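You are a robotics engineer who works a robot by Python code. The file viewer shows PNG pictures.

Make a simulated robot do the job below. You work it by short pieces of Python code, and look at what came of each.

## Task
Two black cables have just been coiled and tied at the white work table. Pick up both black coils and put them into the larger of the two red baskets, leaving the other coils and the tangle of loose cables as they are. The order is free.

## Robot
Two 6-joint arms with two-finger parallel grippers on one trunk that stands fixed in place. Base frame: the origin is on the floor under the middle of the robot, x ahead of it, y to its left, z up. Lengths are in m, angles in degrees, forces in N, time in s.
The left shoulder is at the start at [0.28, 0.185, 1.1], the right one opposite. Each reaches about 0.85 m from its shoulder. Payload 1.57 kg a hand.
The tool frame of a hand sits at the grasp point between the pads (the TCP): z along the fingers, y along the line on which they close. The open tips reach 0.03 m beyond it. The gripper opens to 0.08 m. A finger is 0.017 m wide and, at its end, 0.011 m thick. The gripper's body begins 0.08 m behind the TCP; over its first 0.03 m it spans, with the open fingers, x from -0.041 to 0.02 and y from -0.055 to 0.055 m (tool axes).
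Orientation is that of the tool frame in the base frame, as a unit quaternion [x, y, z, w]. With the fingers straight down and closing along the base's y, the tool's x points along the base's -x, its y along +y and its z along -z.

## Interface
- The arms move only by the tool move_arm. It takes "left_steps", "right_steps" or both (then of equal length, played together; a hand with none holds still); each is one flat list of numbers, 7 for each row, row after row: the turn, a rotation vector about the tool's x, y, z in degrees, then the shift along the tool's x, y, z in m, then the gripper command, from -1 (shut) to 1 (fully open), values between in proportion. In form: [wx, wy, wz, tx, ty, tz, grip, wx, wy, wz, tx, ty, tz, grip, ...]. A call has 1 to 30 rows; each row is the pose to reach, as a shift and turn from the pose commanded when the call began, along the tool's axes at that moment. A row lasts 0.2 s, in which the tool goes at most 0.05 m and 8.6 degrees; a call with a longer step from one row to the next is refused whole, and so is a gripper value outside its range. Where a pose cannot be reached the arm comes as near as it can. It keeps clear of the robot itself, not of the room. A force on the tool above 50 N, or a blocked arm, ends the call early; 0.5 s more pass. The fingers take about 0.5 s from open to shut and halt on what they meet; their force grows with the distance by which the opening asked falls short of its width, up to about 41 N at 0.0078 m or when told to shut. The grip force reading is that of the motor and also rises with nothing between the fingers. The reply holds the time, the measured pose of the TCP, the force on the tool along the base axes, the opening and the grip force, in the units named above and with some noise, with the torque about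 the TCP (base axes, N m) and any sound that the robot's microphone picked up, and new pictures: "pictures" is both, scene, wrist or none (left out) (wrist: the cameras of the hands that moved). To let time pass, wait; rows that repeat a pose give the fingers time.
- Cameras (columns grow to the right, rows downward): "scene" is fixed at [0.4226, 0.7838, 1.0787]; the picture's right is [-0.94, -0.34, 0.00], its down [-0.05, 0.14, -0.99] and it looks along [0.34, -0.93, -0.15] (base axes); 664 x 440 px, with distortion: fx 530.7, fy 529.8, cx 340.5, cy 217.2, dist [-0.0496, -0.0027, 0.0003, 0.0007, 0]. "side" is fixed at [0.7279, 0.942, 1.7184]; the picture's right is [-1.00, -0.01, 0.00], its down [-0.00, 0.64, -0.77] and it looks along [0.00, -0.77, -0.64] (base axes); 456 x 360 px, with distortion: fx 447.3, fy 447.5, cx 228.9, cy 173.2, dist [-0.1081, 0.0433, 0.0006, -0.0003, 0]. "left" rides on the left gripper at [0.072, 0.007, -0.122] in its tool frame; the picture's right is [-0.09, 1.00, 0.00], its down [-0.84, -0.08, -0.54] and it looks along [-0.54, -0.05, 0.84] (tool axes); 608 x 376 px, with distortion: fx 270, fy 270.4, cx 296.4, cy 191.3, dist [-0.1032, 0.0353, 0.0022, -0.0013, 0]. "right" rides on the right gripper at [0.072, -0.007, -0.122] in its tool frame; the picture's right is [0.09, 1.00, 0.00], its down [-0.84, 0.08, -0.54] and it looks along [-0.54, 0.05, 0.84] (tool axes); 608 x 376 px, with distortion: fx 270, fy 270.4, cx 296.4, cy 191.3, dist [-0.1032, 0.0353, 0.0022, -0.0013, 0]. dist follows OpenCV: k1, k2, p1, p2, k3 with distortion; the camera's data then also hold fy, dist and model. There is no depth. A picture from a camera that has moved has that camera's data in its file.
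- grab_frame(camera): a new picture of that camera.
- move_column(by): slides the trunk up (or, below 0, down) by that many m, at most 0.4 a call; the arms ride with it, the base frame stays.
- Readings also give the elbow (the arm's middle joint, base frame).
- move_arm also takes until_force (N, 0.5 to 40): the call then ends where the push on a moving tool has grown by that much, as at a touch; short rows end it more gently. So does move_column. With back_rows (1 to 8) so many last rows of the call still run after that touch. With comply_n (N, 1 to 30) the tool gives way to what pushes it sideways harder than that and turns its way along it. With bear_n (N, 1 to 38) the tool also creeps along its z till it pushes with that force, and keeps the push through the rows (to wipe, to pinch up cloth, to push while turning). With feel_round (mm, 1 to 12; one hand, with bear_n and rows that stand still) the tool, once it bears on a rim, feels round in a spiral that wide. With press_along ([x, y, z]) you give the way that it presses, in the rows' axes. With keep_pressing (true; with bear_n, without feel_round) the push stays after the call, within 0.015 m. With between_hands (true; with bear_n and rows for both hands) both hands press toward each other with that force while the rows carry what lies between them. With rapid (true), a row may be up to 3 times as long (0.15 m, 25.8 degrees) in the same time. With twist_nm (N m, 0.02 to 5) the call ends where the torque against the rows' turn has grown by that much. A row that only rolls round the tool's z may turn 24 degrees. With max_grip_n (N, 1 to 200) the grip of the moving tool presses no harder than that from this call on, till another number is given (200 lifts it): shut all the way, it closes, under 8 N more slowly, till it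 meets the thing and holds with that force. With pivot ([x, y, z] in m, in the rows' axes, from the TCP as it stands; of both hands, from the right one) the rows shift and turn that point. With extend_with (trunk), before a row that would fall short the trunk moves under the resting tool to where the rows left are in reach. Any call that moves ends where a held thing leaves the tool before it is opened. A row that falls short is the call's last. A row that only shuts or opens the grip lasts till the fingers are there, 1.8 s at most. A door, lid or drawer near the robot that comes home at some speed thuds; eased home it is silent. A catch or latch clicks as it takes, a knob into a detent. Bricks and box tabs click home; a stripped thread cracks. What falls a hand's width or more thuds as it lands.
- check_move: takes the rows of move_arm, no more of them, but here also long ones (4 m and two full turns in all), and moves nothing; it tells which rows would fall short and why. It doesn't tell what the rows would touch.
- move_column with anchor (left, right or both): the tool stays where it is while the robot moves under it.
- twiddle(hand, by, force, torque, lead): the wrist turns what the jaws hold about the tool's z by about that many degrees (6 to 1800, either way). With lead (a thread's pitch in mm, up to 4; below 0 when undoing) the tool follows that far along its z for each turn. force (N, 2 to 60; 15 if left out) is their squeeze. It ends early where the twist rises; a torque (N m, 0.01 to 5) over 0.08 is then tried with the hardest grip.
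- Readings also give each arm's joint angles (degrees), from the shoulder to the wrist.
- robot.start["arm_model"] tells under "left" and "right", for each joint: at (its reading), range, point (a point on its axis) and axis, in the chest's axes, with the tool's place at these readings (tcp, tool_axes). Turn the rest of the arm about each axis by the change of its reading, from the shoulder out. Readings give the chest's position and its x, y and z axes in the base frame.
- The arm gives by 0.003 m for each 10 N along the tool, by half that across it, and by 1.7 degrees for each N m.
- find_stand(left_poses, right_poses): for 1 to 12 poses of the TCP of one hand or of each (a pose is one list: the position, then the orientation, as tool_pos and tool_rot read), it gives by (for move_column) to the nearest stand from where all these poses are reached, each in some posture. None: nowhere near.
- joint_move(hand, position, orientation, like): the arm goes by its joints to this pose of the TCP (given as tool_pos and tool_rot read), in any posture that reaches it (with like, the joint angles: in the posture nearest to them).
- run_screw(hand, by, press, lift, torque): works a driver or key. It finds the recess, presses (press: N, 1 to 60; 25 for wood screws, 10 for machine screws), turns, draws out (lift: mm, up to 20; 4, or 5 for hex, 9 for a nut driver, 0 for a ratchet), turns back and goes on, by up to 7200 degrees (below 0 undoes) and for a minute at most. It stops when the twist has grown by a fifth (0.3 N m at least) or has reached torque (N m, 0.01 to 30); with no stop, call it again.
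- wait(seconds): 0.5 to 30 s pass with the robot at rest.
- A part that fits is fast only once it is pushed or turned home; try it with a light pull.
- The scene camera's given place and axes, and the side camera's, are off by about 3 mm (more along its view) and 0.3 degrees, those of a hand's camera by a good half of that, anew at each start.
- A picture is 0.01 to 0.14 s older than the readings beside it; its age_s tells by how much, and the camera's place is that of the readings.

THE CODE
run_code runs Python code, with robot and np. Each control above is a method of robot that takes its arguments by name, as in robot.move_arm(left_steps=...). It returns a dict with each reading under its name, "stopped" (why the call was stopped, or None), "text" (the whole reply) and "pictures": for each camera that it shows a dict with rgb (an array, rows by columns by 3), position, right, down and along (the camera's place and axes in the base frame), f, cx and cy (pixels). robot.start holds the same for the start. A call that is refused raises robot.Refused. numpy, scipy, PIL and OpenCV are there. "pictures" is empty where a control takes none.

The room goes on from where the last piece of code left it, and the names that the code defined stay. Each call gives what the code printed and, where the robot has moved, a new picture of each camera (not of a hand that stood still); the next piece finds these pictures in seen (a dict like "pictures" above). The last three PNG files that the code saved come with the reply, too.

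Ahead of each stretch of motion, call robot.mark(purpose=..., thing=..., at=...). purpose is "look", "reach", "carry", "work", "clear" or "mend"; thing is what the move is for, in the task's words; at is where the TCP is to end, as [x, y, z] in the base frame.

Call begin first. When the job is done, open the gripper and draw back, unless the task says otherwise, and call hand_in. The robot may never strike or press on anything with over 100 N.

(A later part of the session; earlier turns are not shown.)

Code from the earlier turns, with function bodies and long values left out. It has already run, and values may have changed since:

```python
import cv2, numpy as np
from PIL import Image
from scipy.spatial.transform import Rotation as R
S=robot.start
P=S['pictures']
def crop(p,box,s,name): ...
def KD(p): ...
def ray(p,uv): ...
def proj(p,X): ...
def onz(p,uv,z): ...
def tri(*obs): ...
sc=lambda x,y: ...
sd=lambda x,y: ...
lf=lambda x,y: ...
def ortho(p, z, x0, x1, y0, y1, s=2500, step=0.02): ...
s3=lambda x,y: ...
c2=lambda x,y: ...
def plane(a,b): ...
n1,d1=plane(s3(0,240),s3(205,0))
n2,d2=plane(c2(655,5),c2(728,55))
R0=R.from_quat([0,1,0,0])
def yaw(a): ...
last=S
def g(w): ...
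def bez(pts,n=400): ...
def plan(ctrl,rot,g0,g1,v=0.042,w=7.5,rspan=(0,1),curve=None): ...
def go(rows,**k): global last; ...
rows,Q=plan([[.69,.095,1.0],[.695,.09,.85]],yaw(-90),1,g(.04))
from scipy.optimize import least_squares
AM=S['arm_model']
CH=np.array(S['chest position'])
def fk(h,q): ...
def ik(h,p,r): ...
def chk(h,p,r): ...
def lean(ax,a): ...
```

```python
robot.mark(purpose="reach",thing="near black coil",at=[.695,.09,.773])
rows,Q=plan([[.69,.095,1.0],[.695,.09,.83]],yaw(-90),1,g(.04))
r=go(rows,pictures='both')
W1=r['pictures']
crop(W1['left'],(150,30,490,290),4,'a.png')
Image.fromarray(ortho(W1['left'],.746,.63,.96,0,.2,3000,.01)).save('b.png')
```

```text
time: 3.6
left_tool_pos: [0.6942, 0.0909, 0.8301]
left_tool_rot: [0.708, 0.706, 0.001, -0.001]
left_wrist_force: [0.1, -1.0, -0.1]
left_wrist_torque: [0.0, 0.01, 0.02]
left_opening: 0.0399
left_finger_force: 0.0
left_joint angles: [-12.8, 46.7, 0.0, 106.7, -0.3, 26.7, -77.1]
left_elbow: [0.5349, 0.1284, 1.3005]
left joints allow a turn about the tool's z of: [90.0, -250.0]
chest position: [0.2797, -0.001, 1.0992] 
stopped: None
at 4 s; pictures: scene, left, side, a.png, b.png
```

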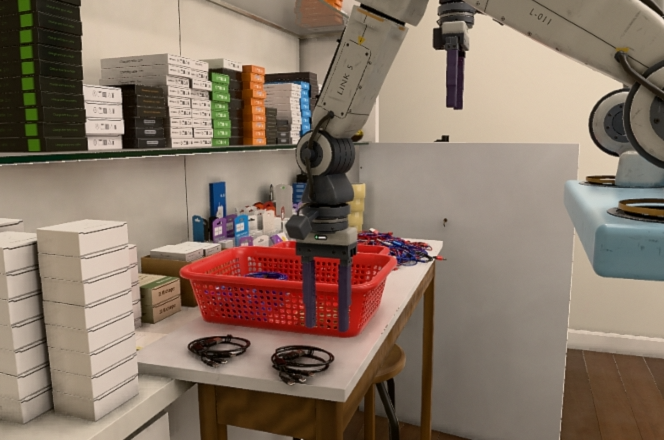

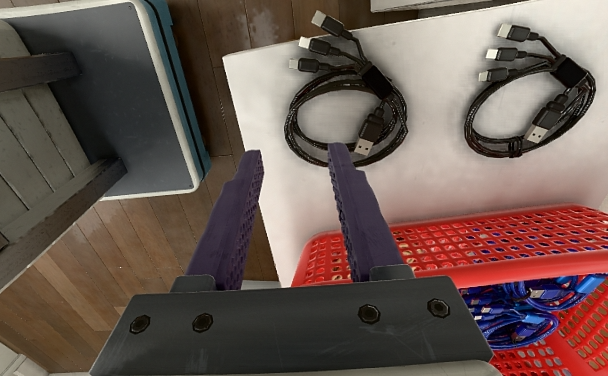

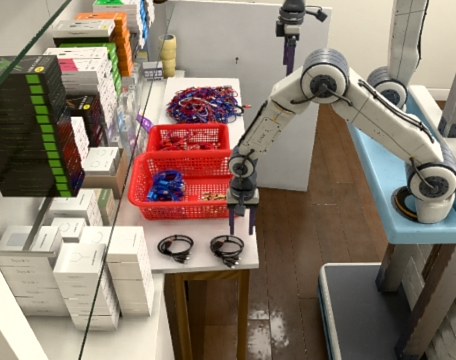

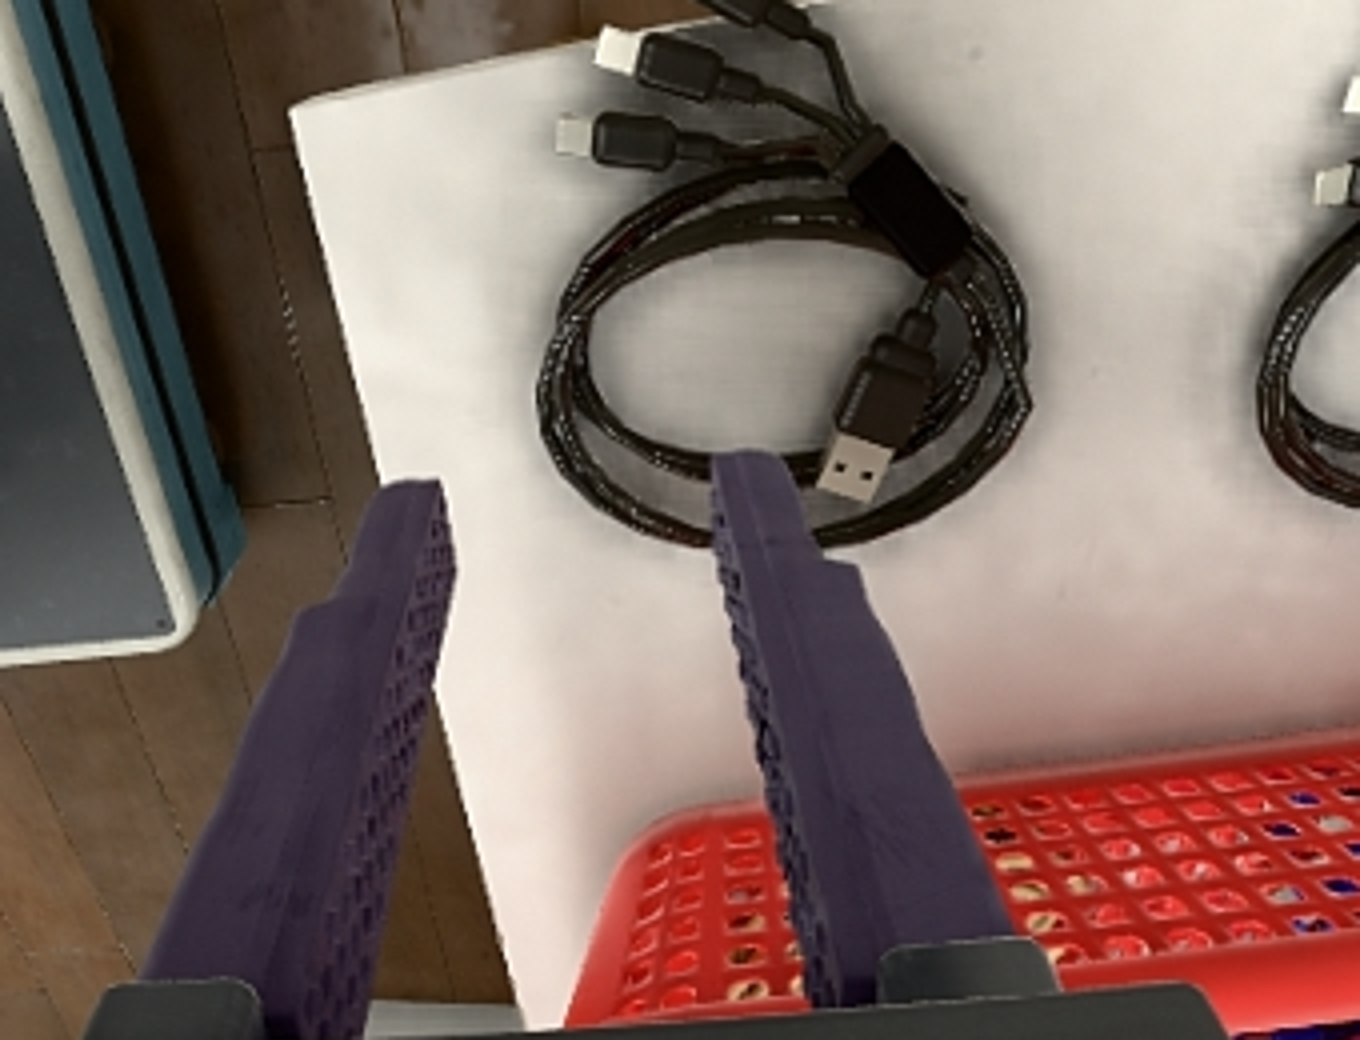

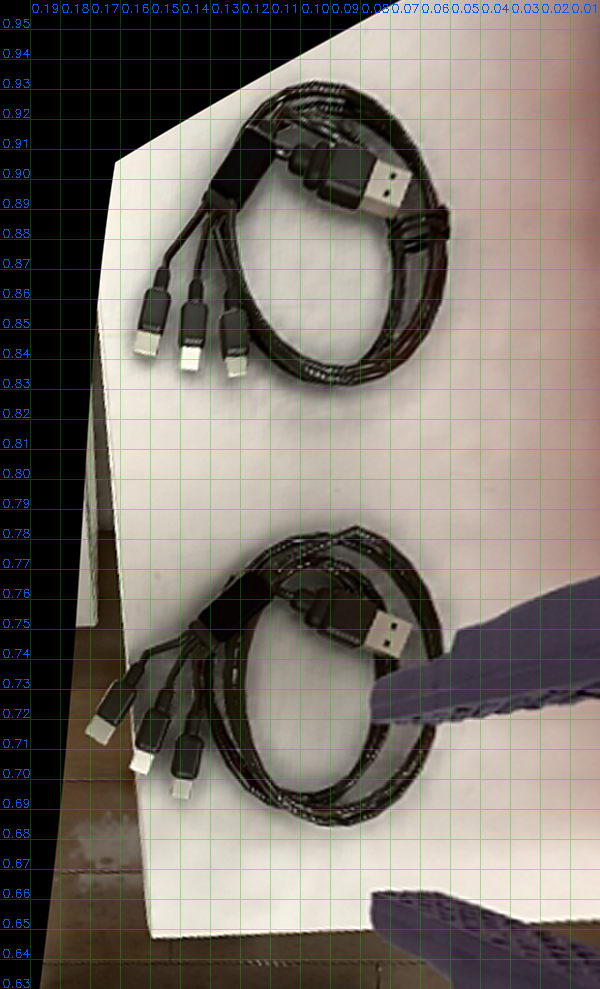

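```python
w1=lambda x,y:(W1['left'],(150+(x+.5)/4-.5,30+(y+.5)/4-.5))
rt=lambda x,y:(P['right'],(260+(x+.5)/5-.5,110+(y+.5)/5-.5))
print('corner',tri(w1(290,110),sc(741,678)),tri(w1(290,110),lf(545,101)),tri(w1(290,110),sc(741,678),sd(893,917),lf(545,101),rt(1042,90)))
print('plug2',tri(w1(617,50),sc(570,640)),tri(w1(617,50),sd(760,917)),tri(w1(617,50),lf(575,250)))
print('usb',tri(w1(855,470),sc(562,530)),tri(w1(855,470),sd(675,785)),tri(w1(855,470),rt(808,297)))
# fingertip check in scene camera
p=np.array(last['left_tool_pos']);rr=R.from_quat(last['left_tool_rot'])
tips=np.array([p+rr.apply([a,b,.03]) for a in(-.0085,.0085) for b in(-.031,-.02,.02,.031)])
im=np.array(Image.fromarray(W1['scene']['rgb']).crop((255,300,375,400)).resize((1200,1000),Image.BICUBIC))
for u,v in proj(W1['scene'],tips): cv2.circle(im,(int((u-255+.5)*10),int((v-300+.5)*10)),3,(0,255,0),-1)
for z in (.735,.74,.745,.75,.755):
    u,v=proj(W1['scene'],np.array([.691,.097,z]))[0];cv2.circle(im,(int((u-255+.5)*10),int((v-300+.5)*10)),3,(0,255,255),-1)
Image.fromarray(im).save('a.png')
```

```text
corner (array([0.6463, 0.1487, 0.7405]), [array([ 0.1, -0.1]), array([ 0.1, -0. ])]) (array([0.6457, 0.1495, 0.7372]), [array([ 0.2, -1.6]), array([-0.6, -0.1])]) (array([0.6461, 0.149 , 0.7414]), [array([-0.5, -0.3]), array([ 0.2, -0.5]), array([1.7, 1.4]), array([-1.1,  0.8]), array([-0.8,  1.8])])
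plug2 (array([0.7067, 0.1531, 0.7463]), [array([ 1.1, -0.7]), array([ 0.6, -0. ])]) (array([0.709 , 0.1529, 0.7517]), [array([ 4.8, -0.2]), array([1.2, 0.1])]) (array([0.7061, 0.1539, 0.7542]), [array([ 0.4, -1.2]), array([-0.4, -0.1])])
usb (array([0.748 , 0.0709, 0.748 ]), [array([-0.3,  0.2]), array([-0.2,  0. ])]) (array([0.7507, 0.0691, 0.7466]), [array([2.5, 1.2]), array([0.7, 0.4])]) (array([0.747 , 0.0725, 0.7509]), [array([-0.7, -0.1]), array([-0.1,  0.2])])
at 4 s; pictures: a.png
```

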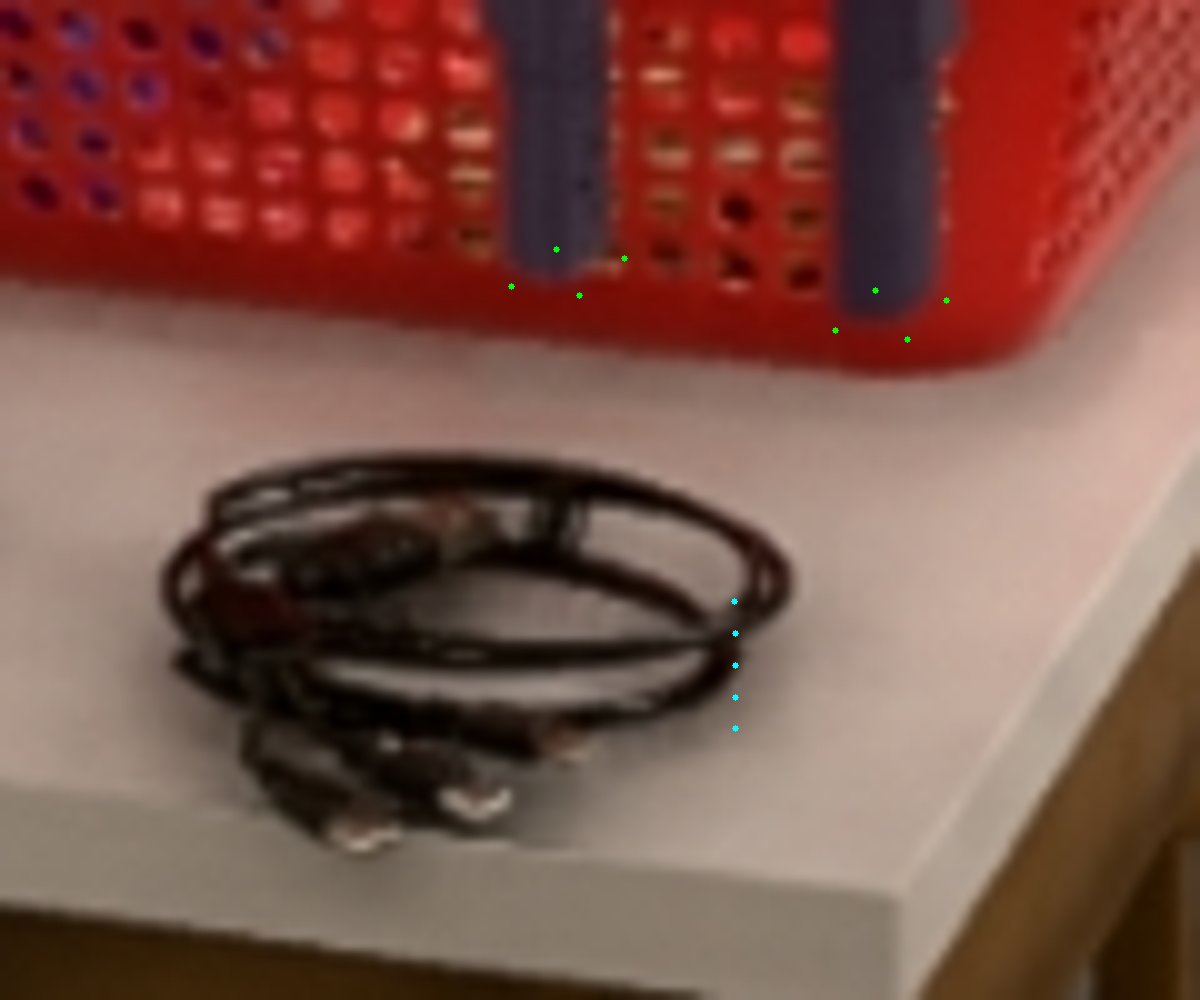

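```python
robot.mark(purpose="reach",thing="near black coil",at=[.690,.097,.772])
rows,Q=plan([[.690,.097,.81],[.690,.097,.772]],yaw(-90),g(.04),g(.036),v=.015)
r=go(rows,until_force=5)
if r['stopped'] is None:
    r=go([0,0,0,0,0,0,-1],max_grip_n=25)
```

```text
time: 6.8
left_tool_pos: [0.6921, 0.0977, 0.7721]
left_tool_rot: [0.708, 0.706, 0.001, -0.001]
left_wrist_force: [-1.2, 0.5, -0.5]
left_wrist_torque: [-0.04, 0.02, 0.0]
left_opening: 0.0369
left_finger_force: 0.1
left_joint angles: [-12.1, 55.0, 0.0, 105.5, -0.4, 19.6, -77.6]
left_elbow: [0.5625, 0.1242, 1.2565]
left joints allow a turn about the tool's z of: [90.0, -250.0]
chest position: [0.2797, -0.001, 1.0992] 
stopped: None
time: 8.2
left_tool_pos: [0.6916, 0.0974, 0.772]
left_tool_rot: [0.706, 0.708, 0.001, 0.0]
left_wrist_force: [0.2, -0.6, 0.0]
left_mean force: [0.26, -0.26, 0.09]
left_wrist_torque: [0.04, 0.0, 0.0]
left_opening: 0.0168
left_finger_force: 20.1
left_joint angles: [-12.1, 54.9, 0.0, 105.7, 0.0, 19.3, -77.8]
left_elbow: [0.5625, 0.1242, 1.2565]
left joints allow a turn about the tool's z of: [90.0, -250.0]
chest position: [0.2797, -0.001, 1.0992] 
stopped: None
at 8 s; pictures: scene, left, side
```

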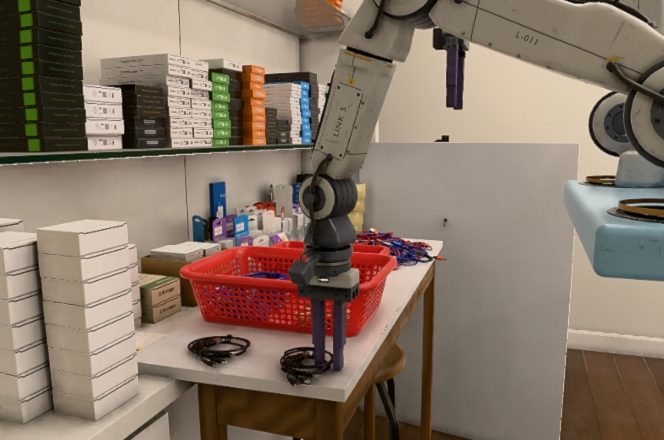

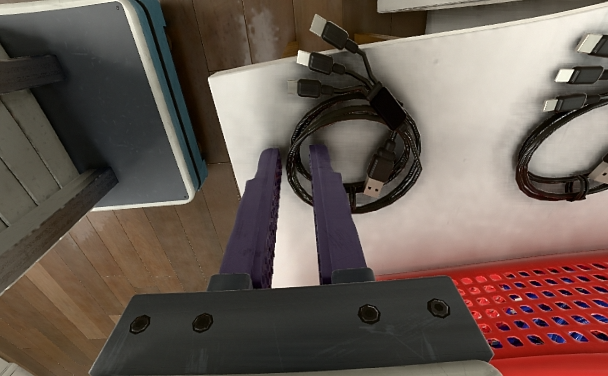

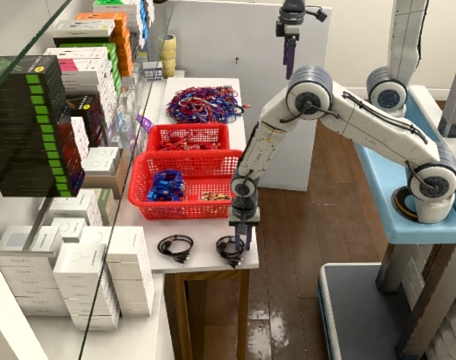

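```python
crop(seen['left'],(220,0,450,240),4,'a.png')
crop(seen['scene'],(255,300,375,400),8,'b.png')
G1=seen['left']
for p,r_ in [([.77,-.152,.776],yaw(-90)),([.76,-.152,.776],yaw(-90)),([.77,-.152,.91],yaw(-90)),([.75,-.152,.776],yaw(-90))]:
    print(p,chk('left',p,r_))
```

```text
[0.77, -0.152, 0.776] every row is in reach
[0.76, -0.152, 0.776] every row is in reach
[0.77, -0.152, 0.91] every row is in reach
[0.75, -0.152, 0.776] every row is in reach
at 8 s; pictures: scene, side, a.png, b.png
```

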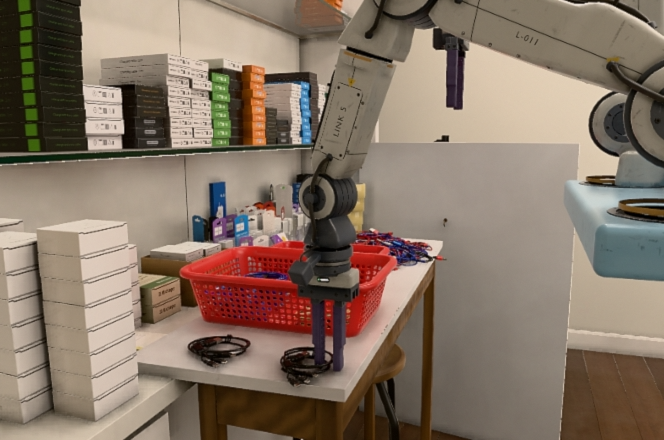

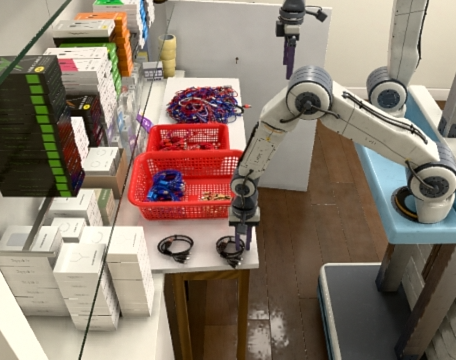

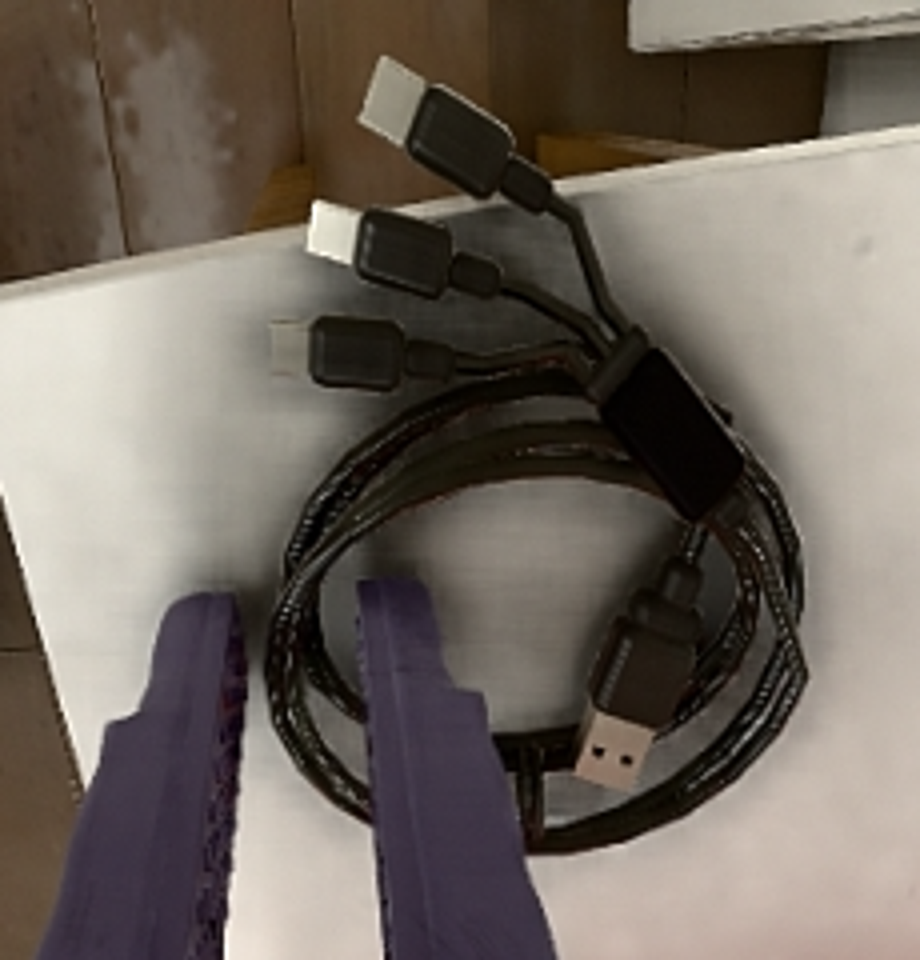

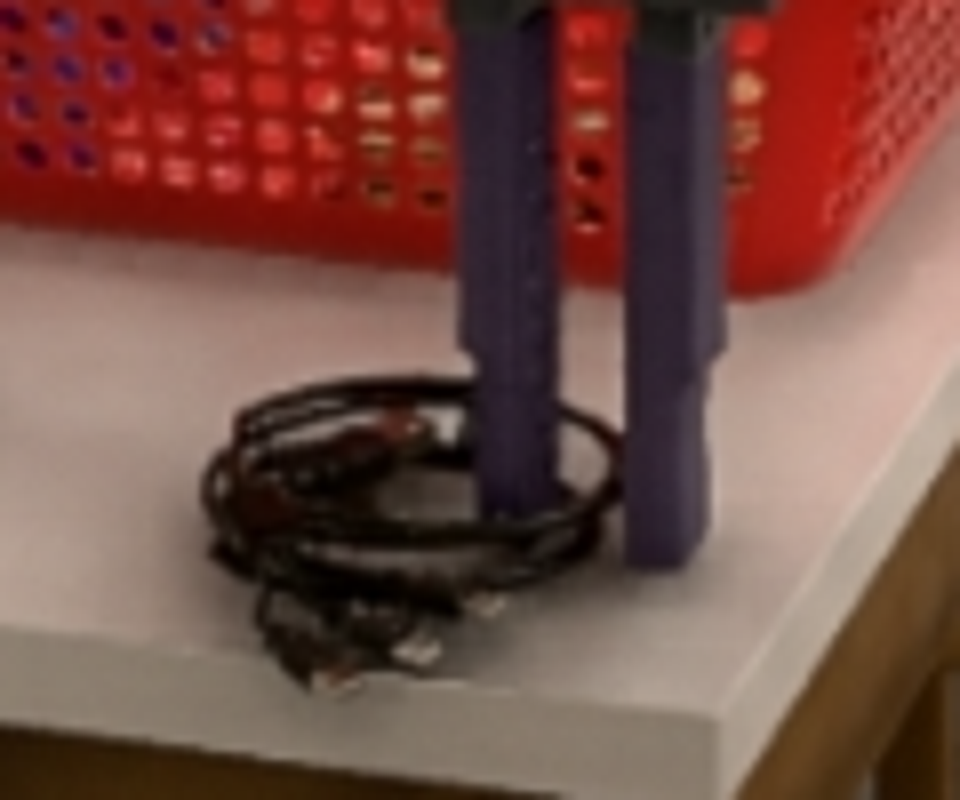

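```python
robot.mark(purpose="carry",thing="near black coil",at=[.765,-.152,.778])
rows,Q=plan([[.692,.097,.93],[.70,.09,.96],[.755,-.14,.96],[.762,-.15,.875]],yaw(-90),-1,-1,v=.04)
print(Q.round(3))
c=robot.check_move(left_steps=rows)['text'];print(c)
if 'every row' in c:
    r=go(rows,pictures='both');W2=r['pictures']
    crop(W2['left'],(120,0,560,300),3,'a.png')
    Image.fromarray(ortho(W2['left'],.748,.66,.96,-.26,-.04,3200,.01)).save('b.png')
```

```text
[[ 0.692  0.097  0.78 ]
 [ 0.692  0.097  0.803]
 [ 0.693  0.095  0.841]
 [ 0.696  0.087  0.878]
 [ 0.701  0.069  0.91 ]
 [ 0.71   0.038  0.93 ]
 [ 0.72   0.002  0.938]
 [ 0.73  -0.035  0.939]
 [ 0.739 -0.071  0.934]
 [ 0.749 -0.106  0.922]
 [ 0.757 -0.137  0.902]
 [ 0.761 -0.148  0.882]
 [ 0.762 -0.15   0.875]]
every row is in reach
time: 11.3
left_tool_pos: [0.7612, -0.1505, 0.8757]
left_tool_rot: [0.706, 0.708, -0.003, -0.001]
left_wrist_force: [0.0, -0.5, -0.1]
left_wrist_torque: [-0.04, 0.01, 0.03]
left_opening: 0.0139
left_finger_force: 22.2
left_joint angles: [-34.7, 65.0, 0.0, 53.1, 0.4, 62.0, -55.4]
left_elbow: [0.5401, 0.0069, 1.2051]
left joints allow a turn about the tool's z of: [110.0, -220.0]
chest position: [0.2797, -0.001, 1.0992] 
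stopped: None
at 11 s; pictures: scene, left, side, a.png, b.png
```

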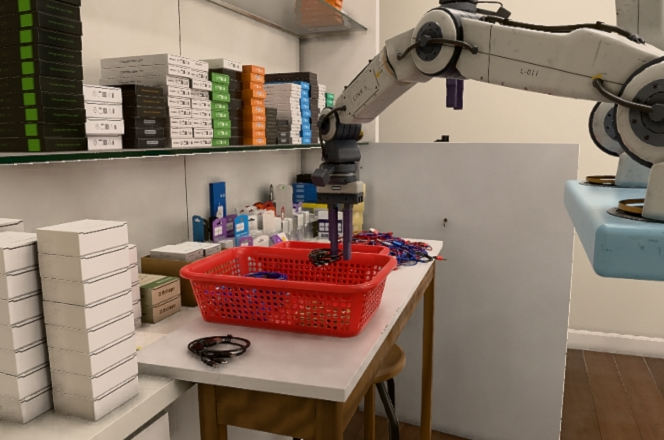

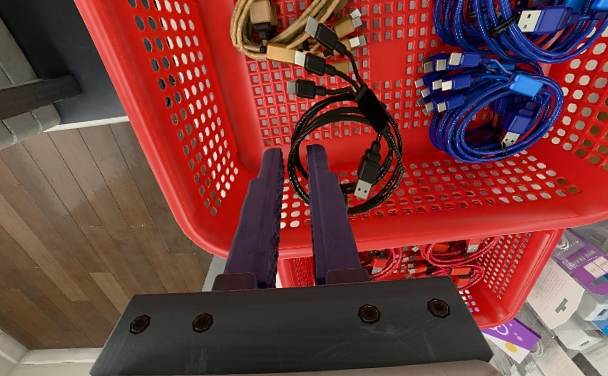

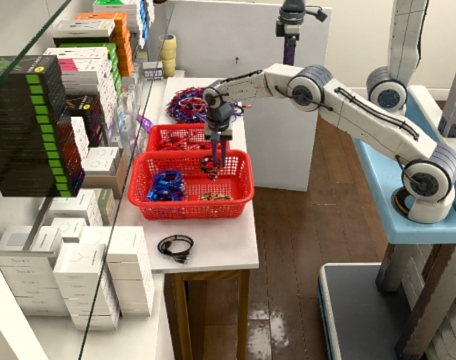

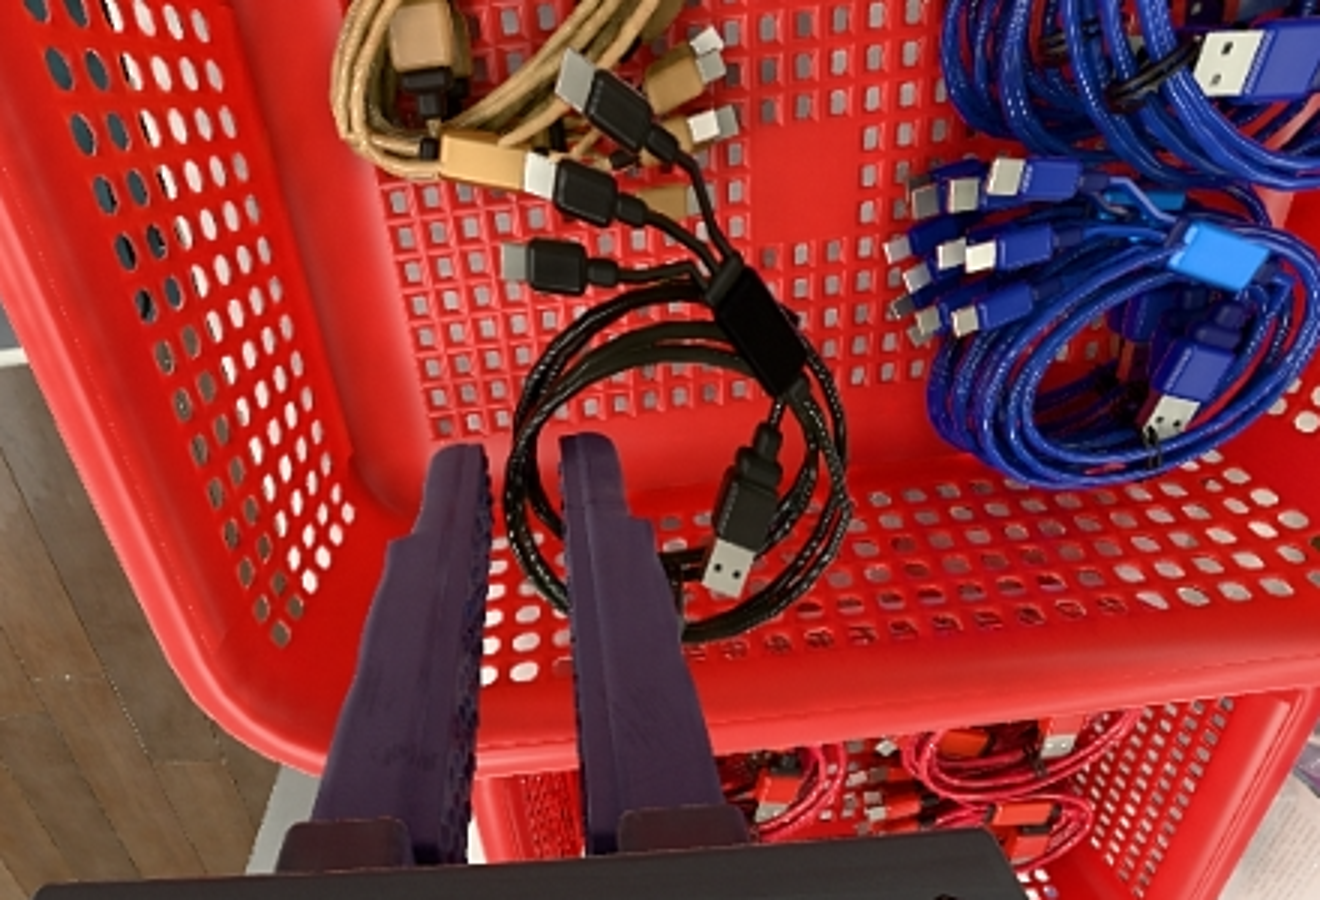

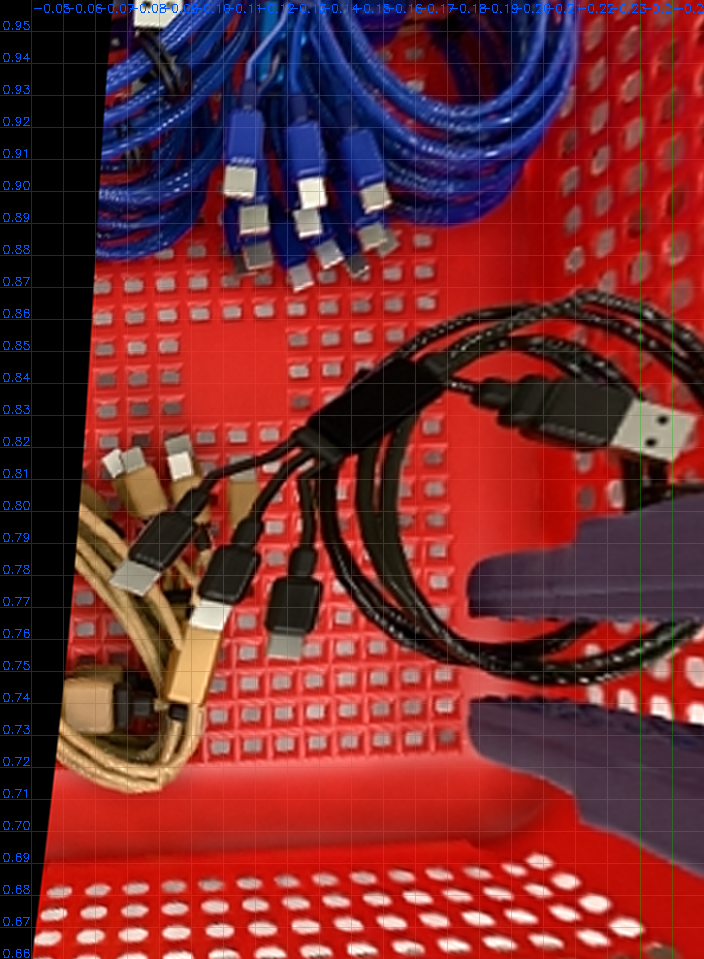

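```python
crop(seen['scene'],(285,215,385,295),10,'a.png')
crop(seen['side'],(180,130,260,210),10,'b.png')
crop(seen['left'],(220,0,450,240),4,'c.png')
# rigid fit: features at grasp vs now
f0=[((615,752),.750),((330,230),.747),((392,95),.747),((288,348),.747),((805,675),.757),((665,432),.756)]
X0=np.array([onz(G1,(220+(a+.5)/4-.5,(b+.5)/4-.5),z) for (a,b),z in f0])
f1=np.array([(728,570),(540,172),(574,80),(514,262),(850,500),(762,333)]);f1=(f1+.5)/3-.5+[120,0]
c0=np.array([.6916,.0974,.749]);c1=c0+np.array(last['left_tool_pos'])-[.6916,.0974,.772]
s=least_squares(lambda x:np.r_[(proj(W2['left'],R.from_rotvec(x[:3]).apply(X0-c0)+c1+x[3:])-f1).ravel(),x[3:]*300],np.zeros(6))
print(np.degrees(s.x[:3]),s.x[3:],s.fun.round(1));print(X0.round(3));print((R.from_rotvec(s.x[:3]).apply(X0-c0)+c1+s.x[3:]).round(3))
```

```text
[-9.31052202 17.98111506 -4.7212526 ] [-0.00232435  0.00056569  0.00666369] [-1.1  0.3 -0.5  1.3  3.3  1.7 -3.  -0.2  0.2 -0.5  1.1 -3.1 -0.7  0.2
  2. ]
[[0.738 0.075 0.75 ]
 [0.698 0.154 0.747]
 [0.707 0.169 0.747]
 [0.692 0.14  0.747]
 [0.763 0.09  0.757]
 [0.74  0.128 0.756]]
[[ 0.801 -0.177  0.85 ]
 [ 0.768 -0.095  0.846]
 [ 0.777 -0.082  0.841]
 [ 0.761 -0.108  0.85 ]
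 [ 0.829 -0.163  0.847]
 [ 0.808 -0.124  0.846]]
at 11 s; pictures: a.png, b.png, c.png
```

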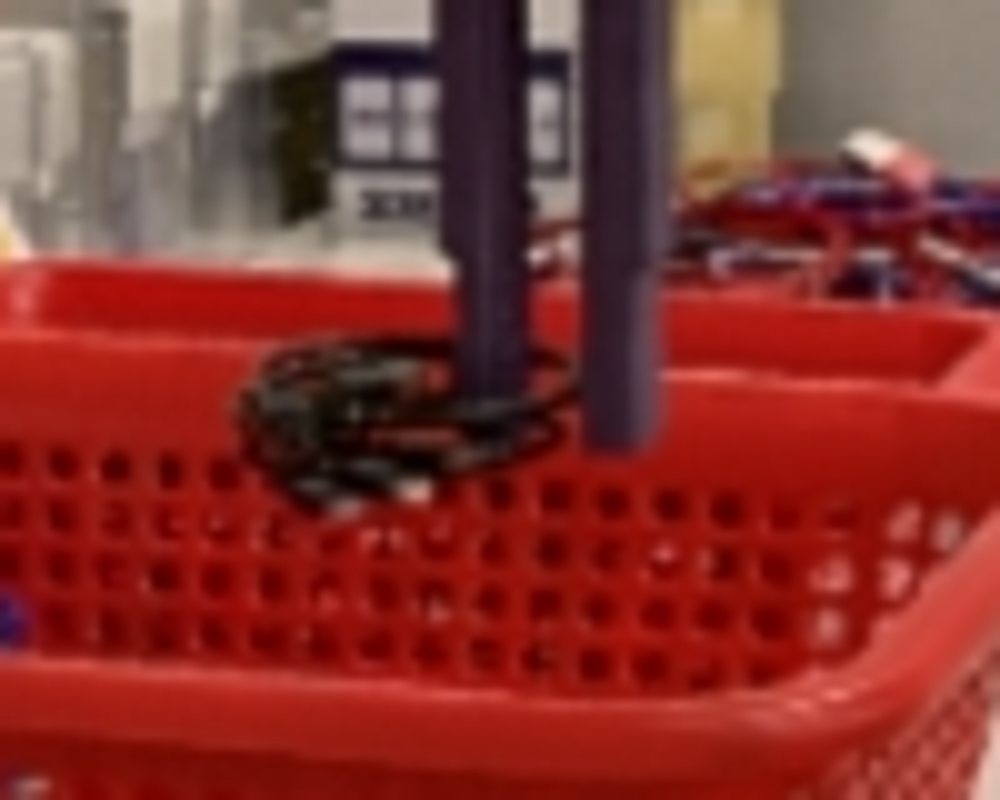

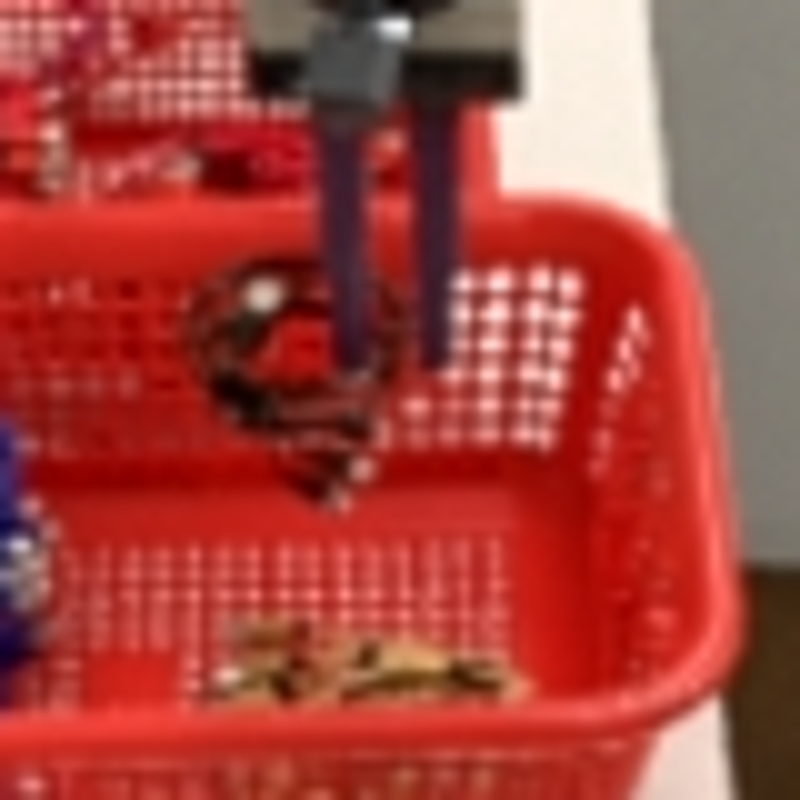

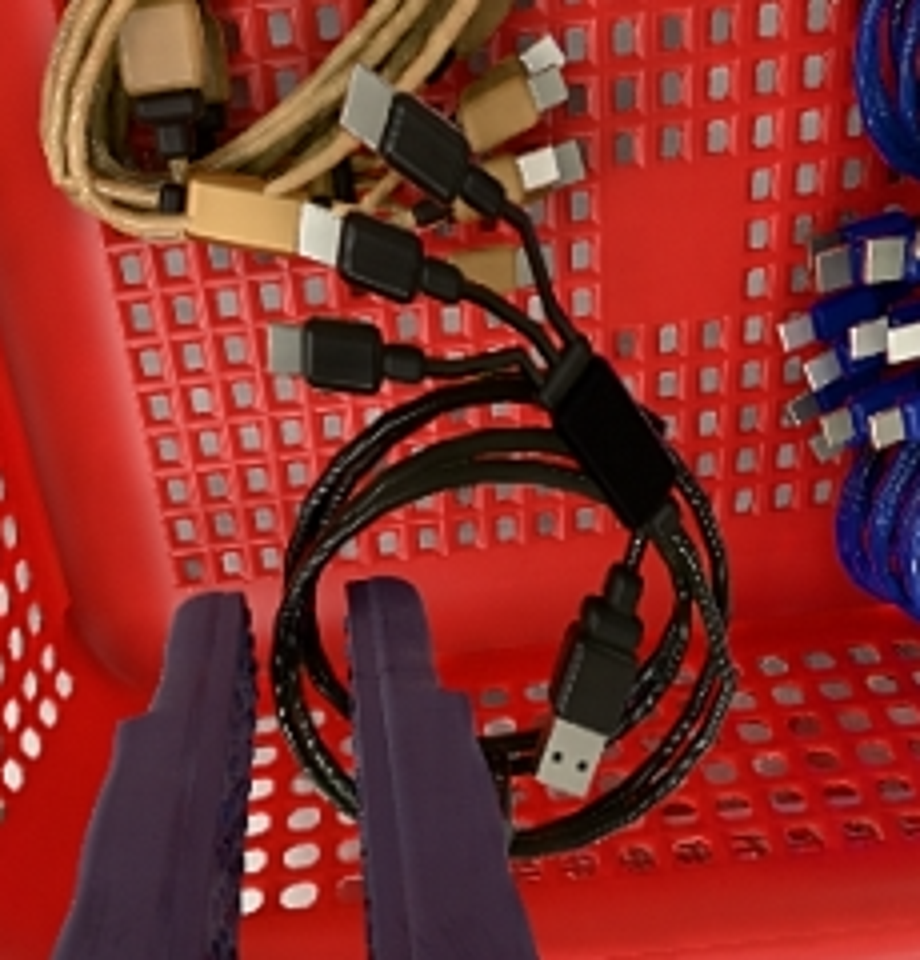

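```python
robot.mark(purpose="carry",thing="near black coil",at=[.783,-.14,.782])
RP=lean('z',-35)*lean('y',-10)*yaw(-90)
rows,Q=plan([[.783,-.14,.84],[.783,-.14,.782]],RP,-1,-1,v=.015,rspan=(0,.65))
c=robot.check_move(left_steps=rows)['text'];print(c,len(Q))
if 'every row' in c:
    r=go(rows,until_force=3,pictures='both')
    crop(r['pictures']['left'],(120,0,560,300),3,'a.png')
    crop(r['pictures']['side'],(170,140,270,220),10,'b.png')
```

```text
every row is in reach 10
time: 15.9
left_tool_pos: [0.7843, -0.1383, 0.783]
left_tool_rot: [0.883, 0.461, 0.04, 0.078]
left_wrist_force: [-0.1, 0.1, -0.4]
left_wrist_torque: [0.04, -0.04, -0.01]
left_opening: 0.0138
left_finger_force: 21.6
left_joint angles: [-32.7, 70.5, 0.0, 62.4, 0.7, 37.0, -92.8]
left_elbow: [0.5523, 0.0098, 1.1715]
left joints allow a turn about the tool's z of: [80.0, -260.0]
chest position: [0.2797, -0.0011, 1.0992] 
stopped: None
Traceback (most recent call last):
  File "code12", line 9, in <module>
    crop(r['pictures']['side'],(170,140,270,220),10,'b.png')
         ~~~~~~~~~~~~~^^^^^^^^
KeyError: 'side'
at 16 s; pictures: scene, left, side, a.png
```

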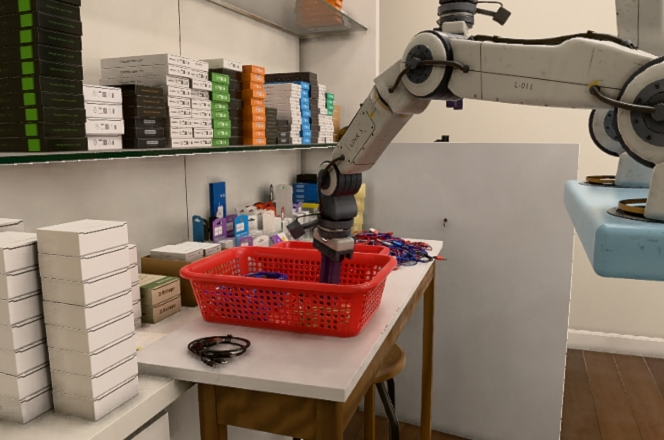

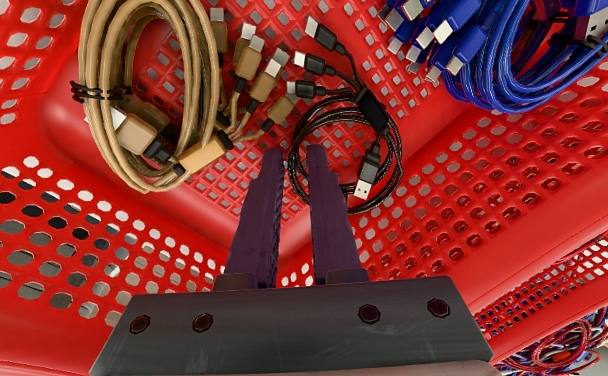

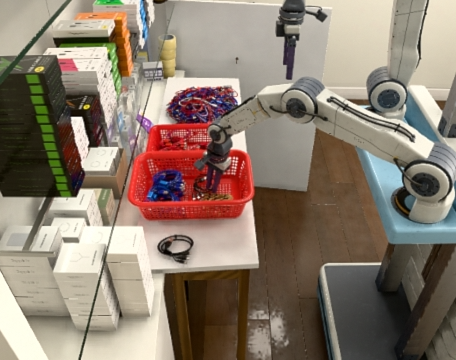

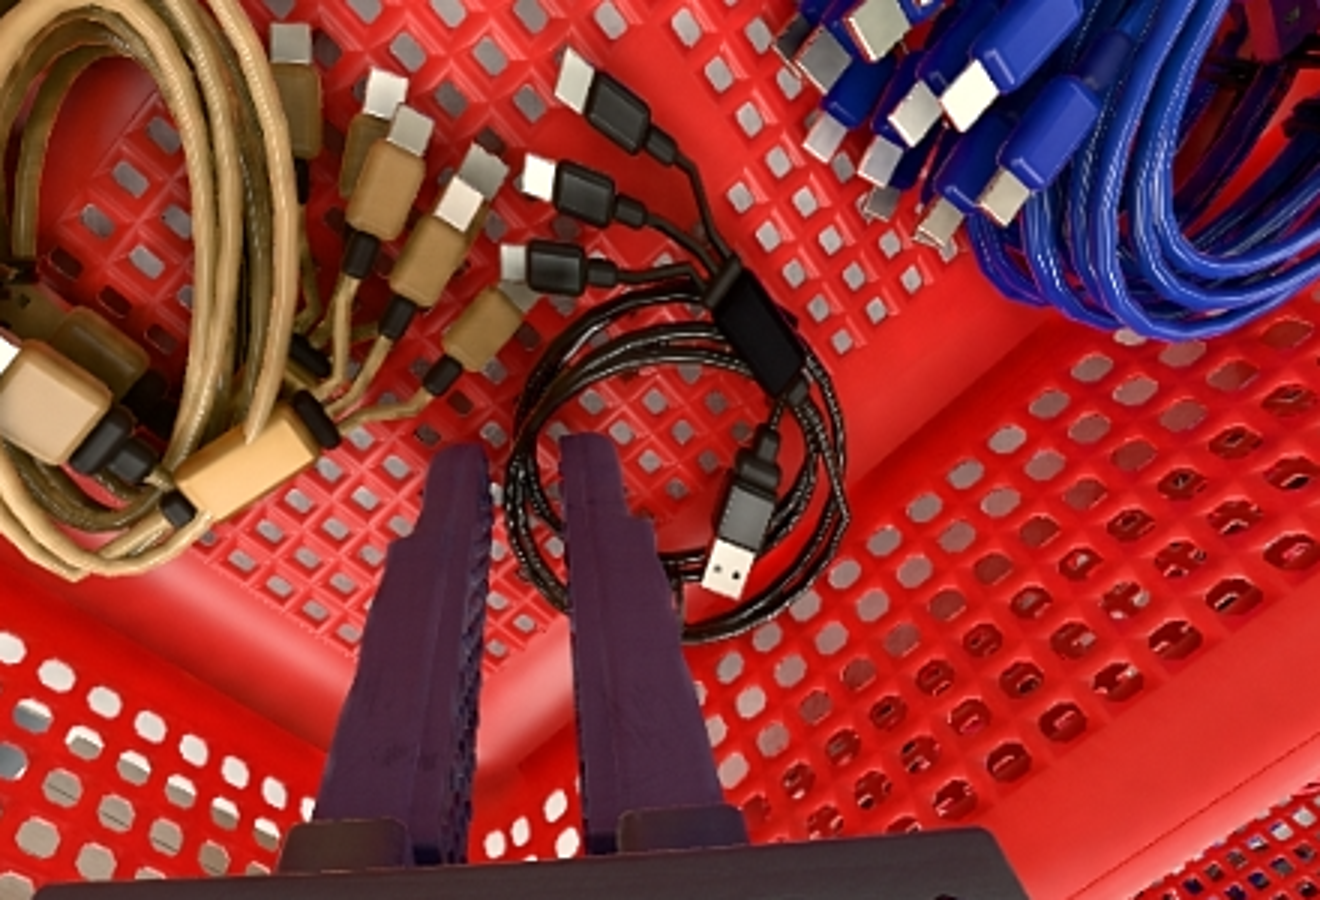

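```python
robot.mark(purpose="clear",thing="near black coil",at=[.784,-.139,.780])
r=go([0,0,0,0,0,.003,-1, 0,0,0,0,0,.003,g(.036)],pictures='wrist')
crop(r['pictures']['left'],(120,0,560,300),3,'a.png')
```

```text
time: 16.5
left_tool_pos: [0.784, -0.1398, 0.7796]
left_tool_rot: [0.883, 0.461, 0.041, 0.079]
left_wrist_force: [0.2, 0.6, 0.3]
left_wrist_torque: [0.0, -0.01, 0.0]
left_opening: 0.0361
left_finger_force: 0.0
left_joint angles: [-32.7, 70.9, 0.0, 62.1, 0.7, 36.8, -92.8]
left_elbow: [0.5499, 0.0103, 1.1764]
left joints allow a turn about the tool's z of: [80.0, -260.0]
chest position: [0.2797, -0.001, 1.0992] 
stopped: None
at 17 s; pictures: scene, left, side, a.png
```

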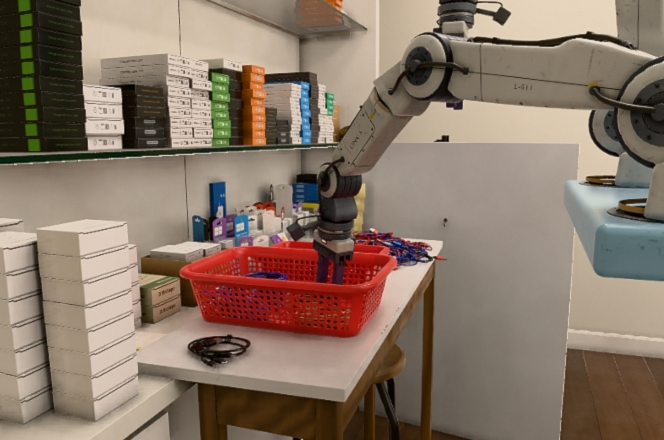

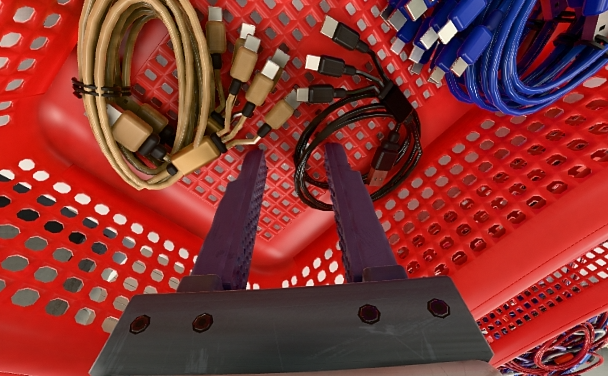

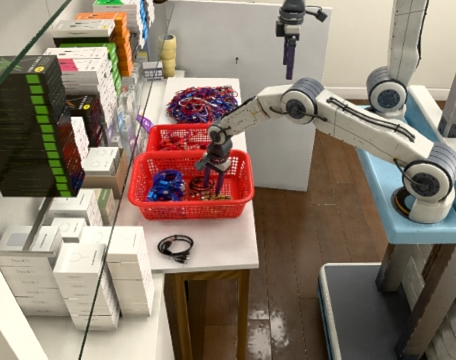

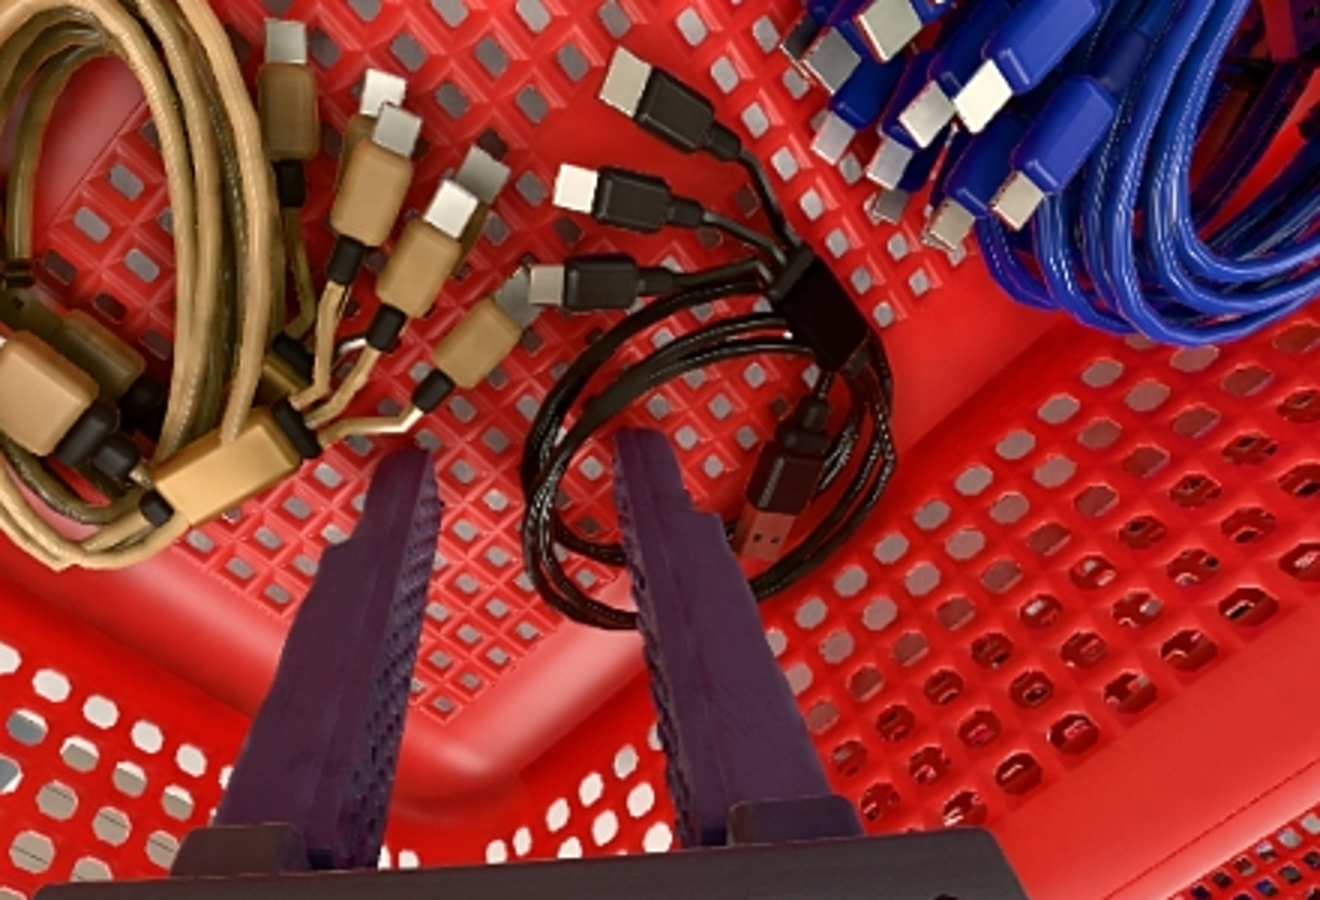

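```python
robot.mark(purpose="reach",thing="far black coil",at=[.836,.095,.772])
rows,Q=plan([[.768,-.128,.92],[.78,-.11,.95],[.836,.095,.95],[.836,.095,.92],[.836,.095,.812]],yaw(-90),g(.036),g(.036),v=.04,rspan=(.1,.85))
print(Q.round(3))
c=robot.check_move(left_steps=rows)['text'];print(c)
if 'every row' in c:
    r=go(rows,pictures='both');W3=r['pictures']
    crop(W3['left'],(150,0,490,260),3,'a.png')
    Image.fromarray(ortho(W3['left'],.748,.79,.96,0.02,.2,5000,.01)).save('b.png')
```

```text
[[ 0.783 -0.139  0.787]
 [ 0.781 -0.137  0.811]
 [ 0.779 -0.129  0.85 ]
 [ 0.78  -0.112  0.886]
 [ 0.787 -0.084  0.912]
 [ 0.796 -0.048  0.926]
 [ 0.807 -0.01   0.931]
 [ 0.817  0.028  0.927]
 [ 0.827  0.064  0.913]
 [ 0.834  0.088  0.883]
 [ 0.836  0.094  0.844]
 [ 0.836  0.095  0.82 ]
 [ 0.836  0.095  0.812]]
every row is in reach
time: 19.8
left_tool_pos: [0.837, 0.0953, 0.8134]
left_tool_rot: [0.71, 0.705, 0.002, 0.0]
left_wrist_force: [-0.3, -0.3, 0.2]
left_wrist_torque: [0.01, 0.05, 0.01]
left_opening: 0.0361
left_finger_force: 0.0
left_joint angles: [-9.2, 67.1, 0.0, 62.3, -0.1, 50.5, -81.1]
left_elbow: [0.5925, 0.1331, 1.1917]
left joints allow a turn about the tool's z of: [90.0, -250.0]
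chest position: [0.2797, -0.001, 1.0992] 
stopped: None
at 20 s; pictures: scene, left, side, a.png, b.png
```

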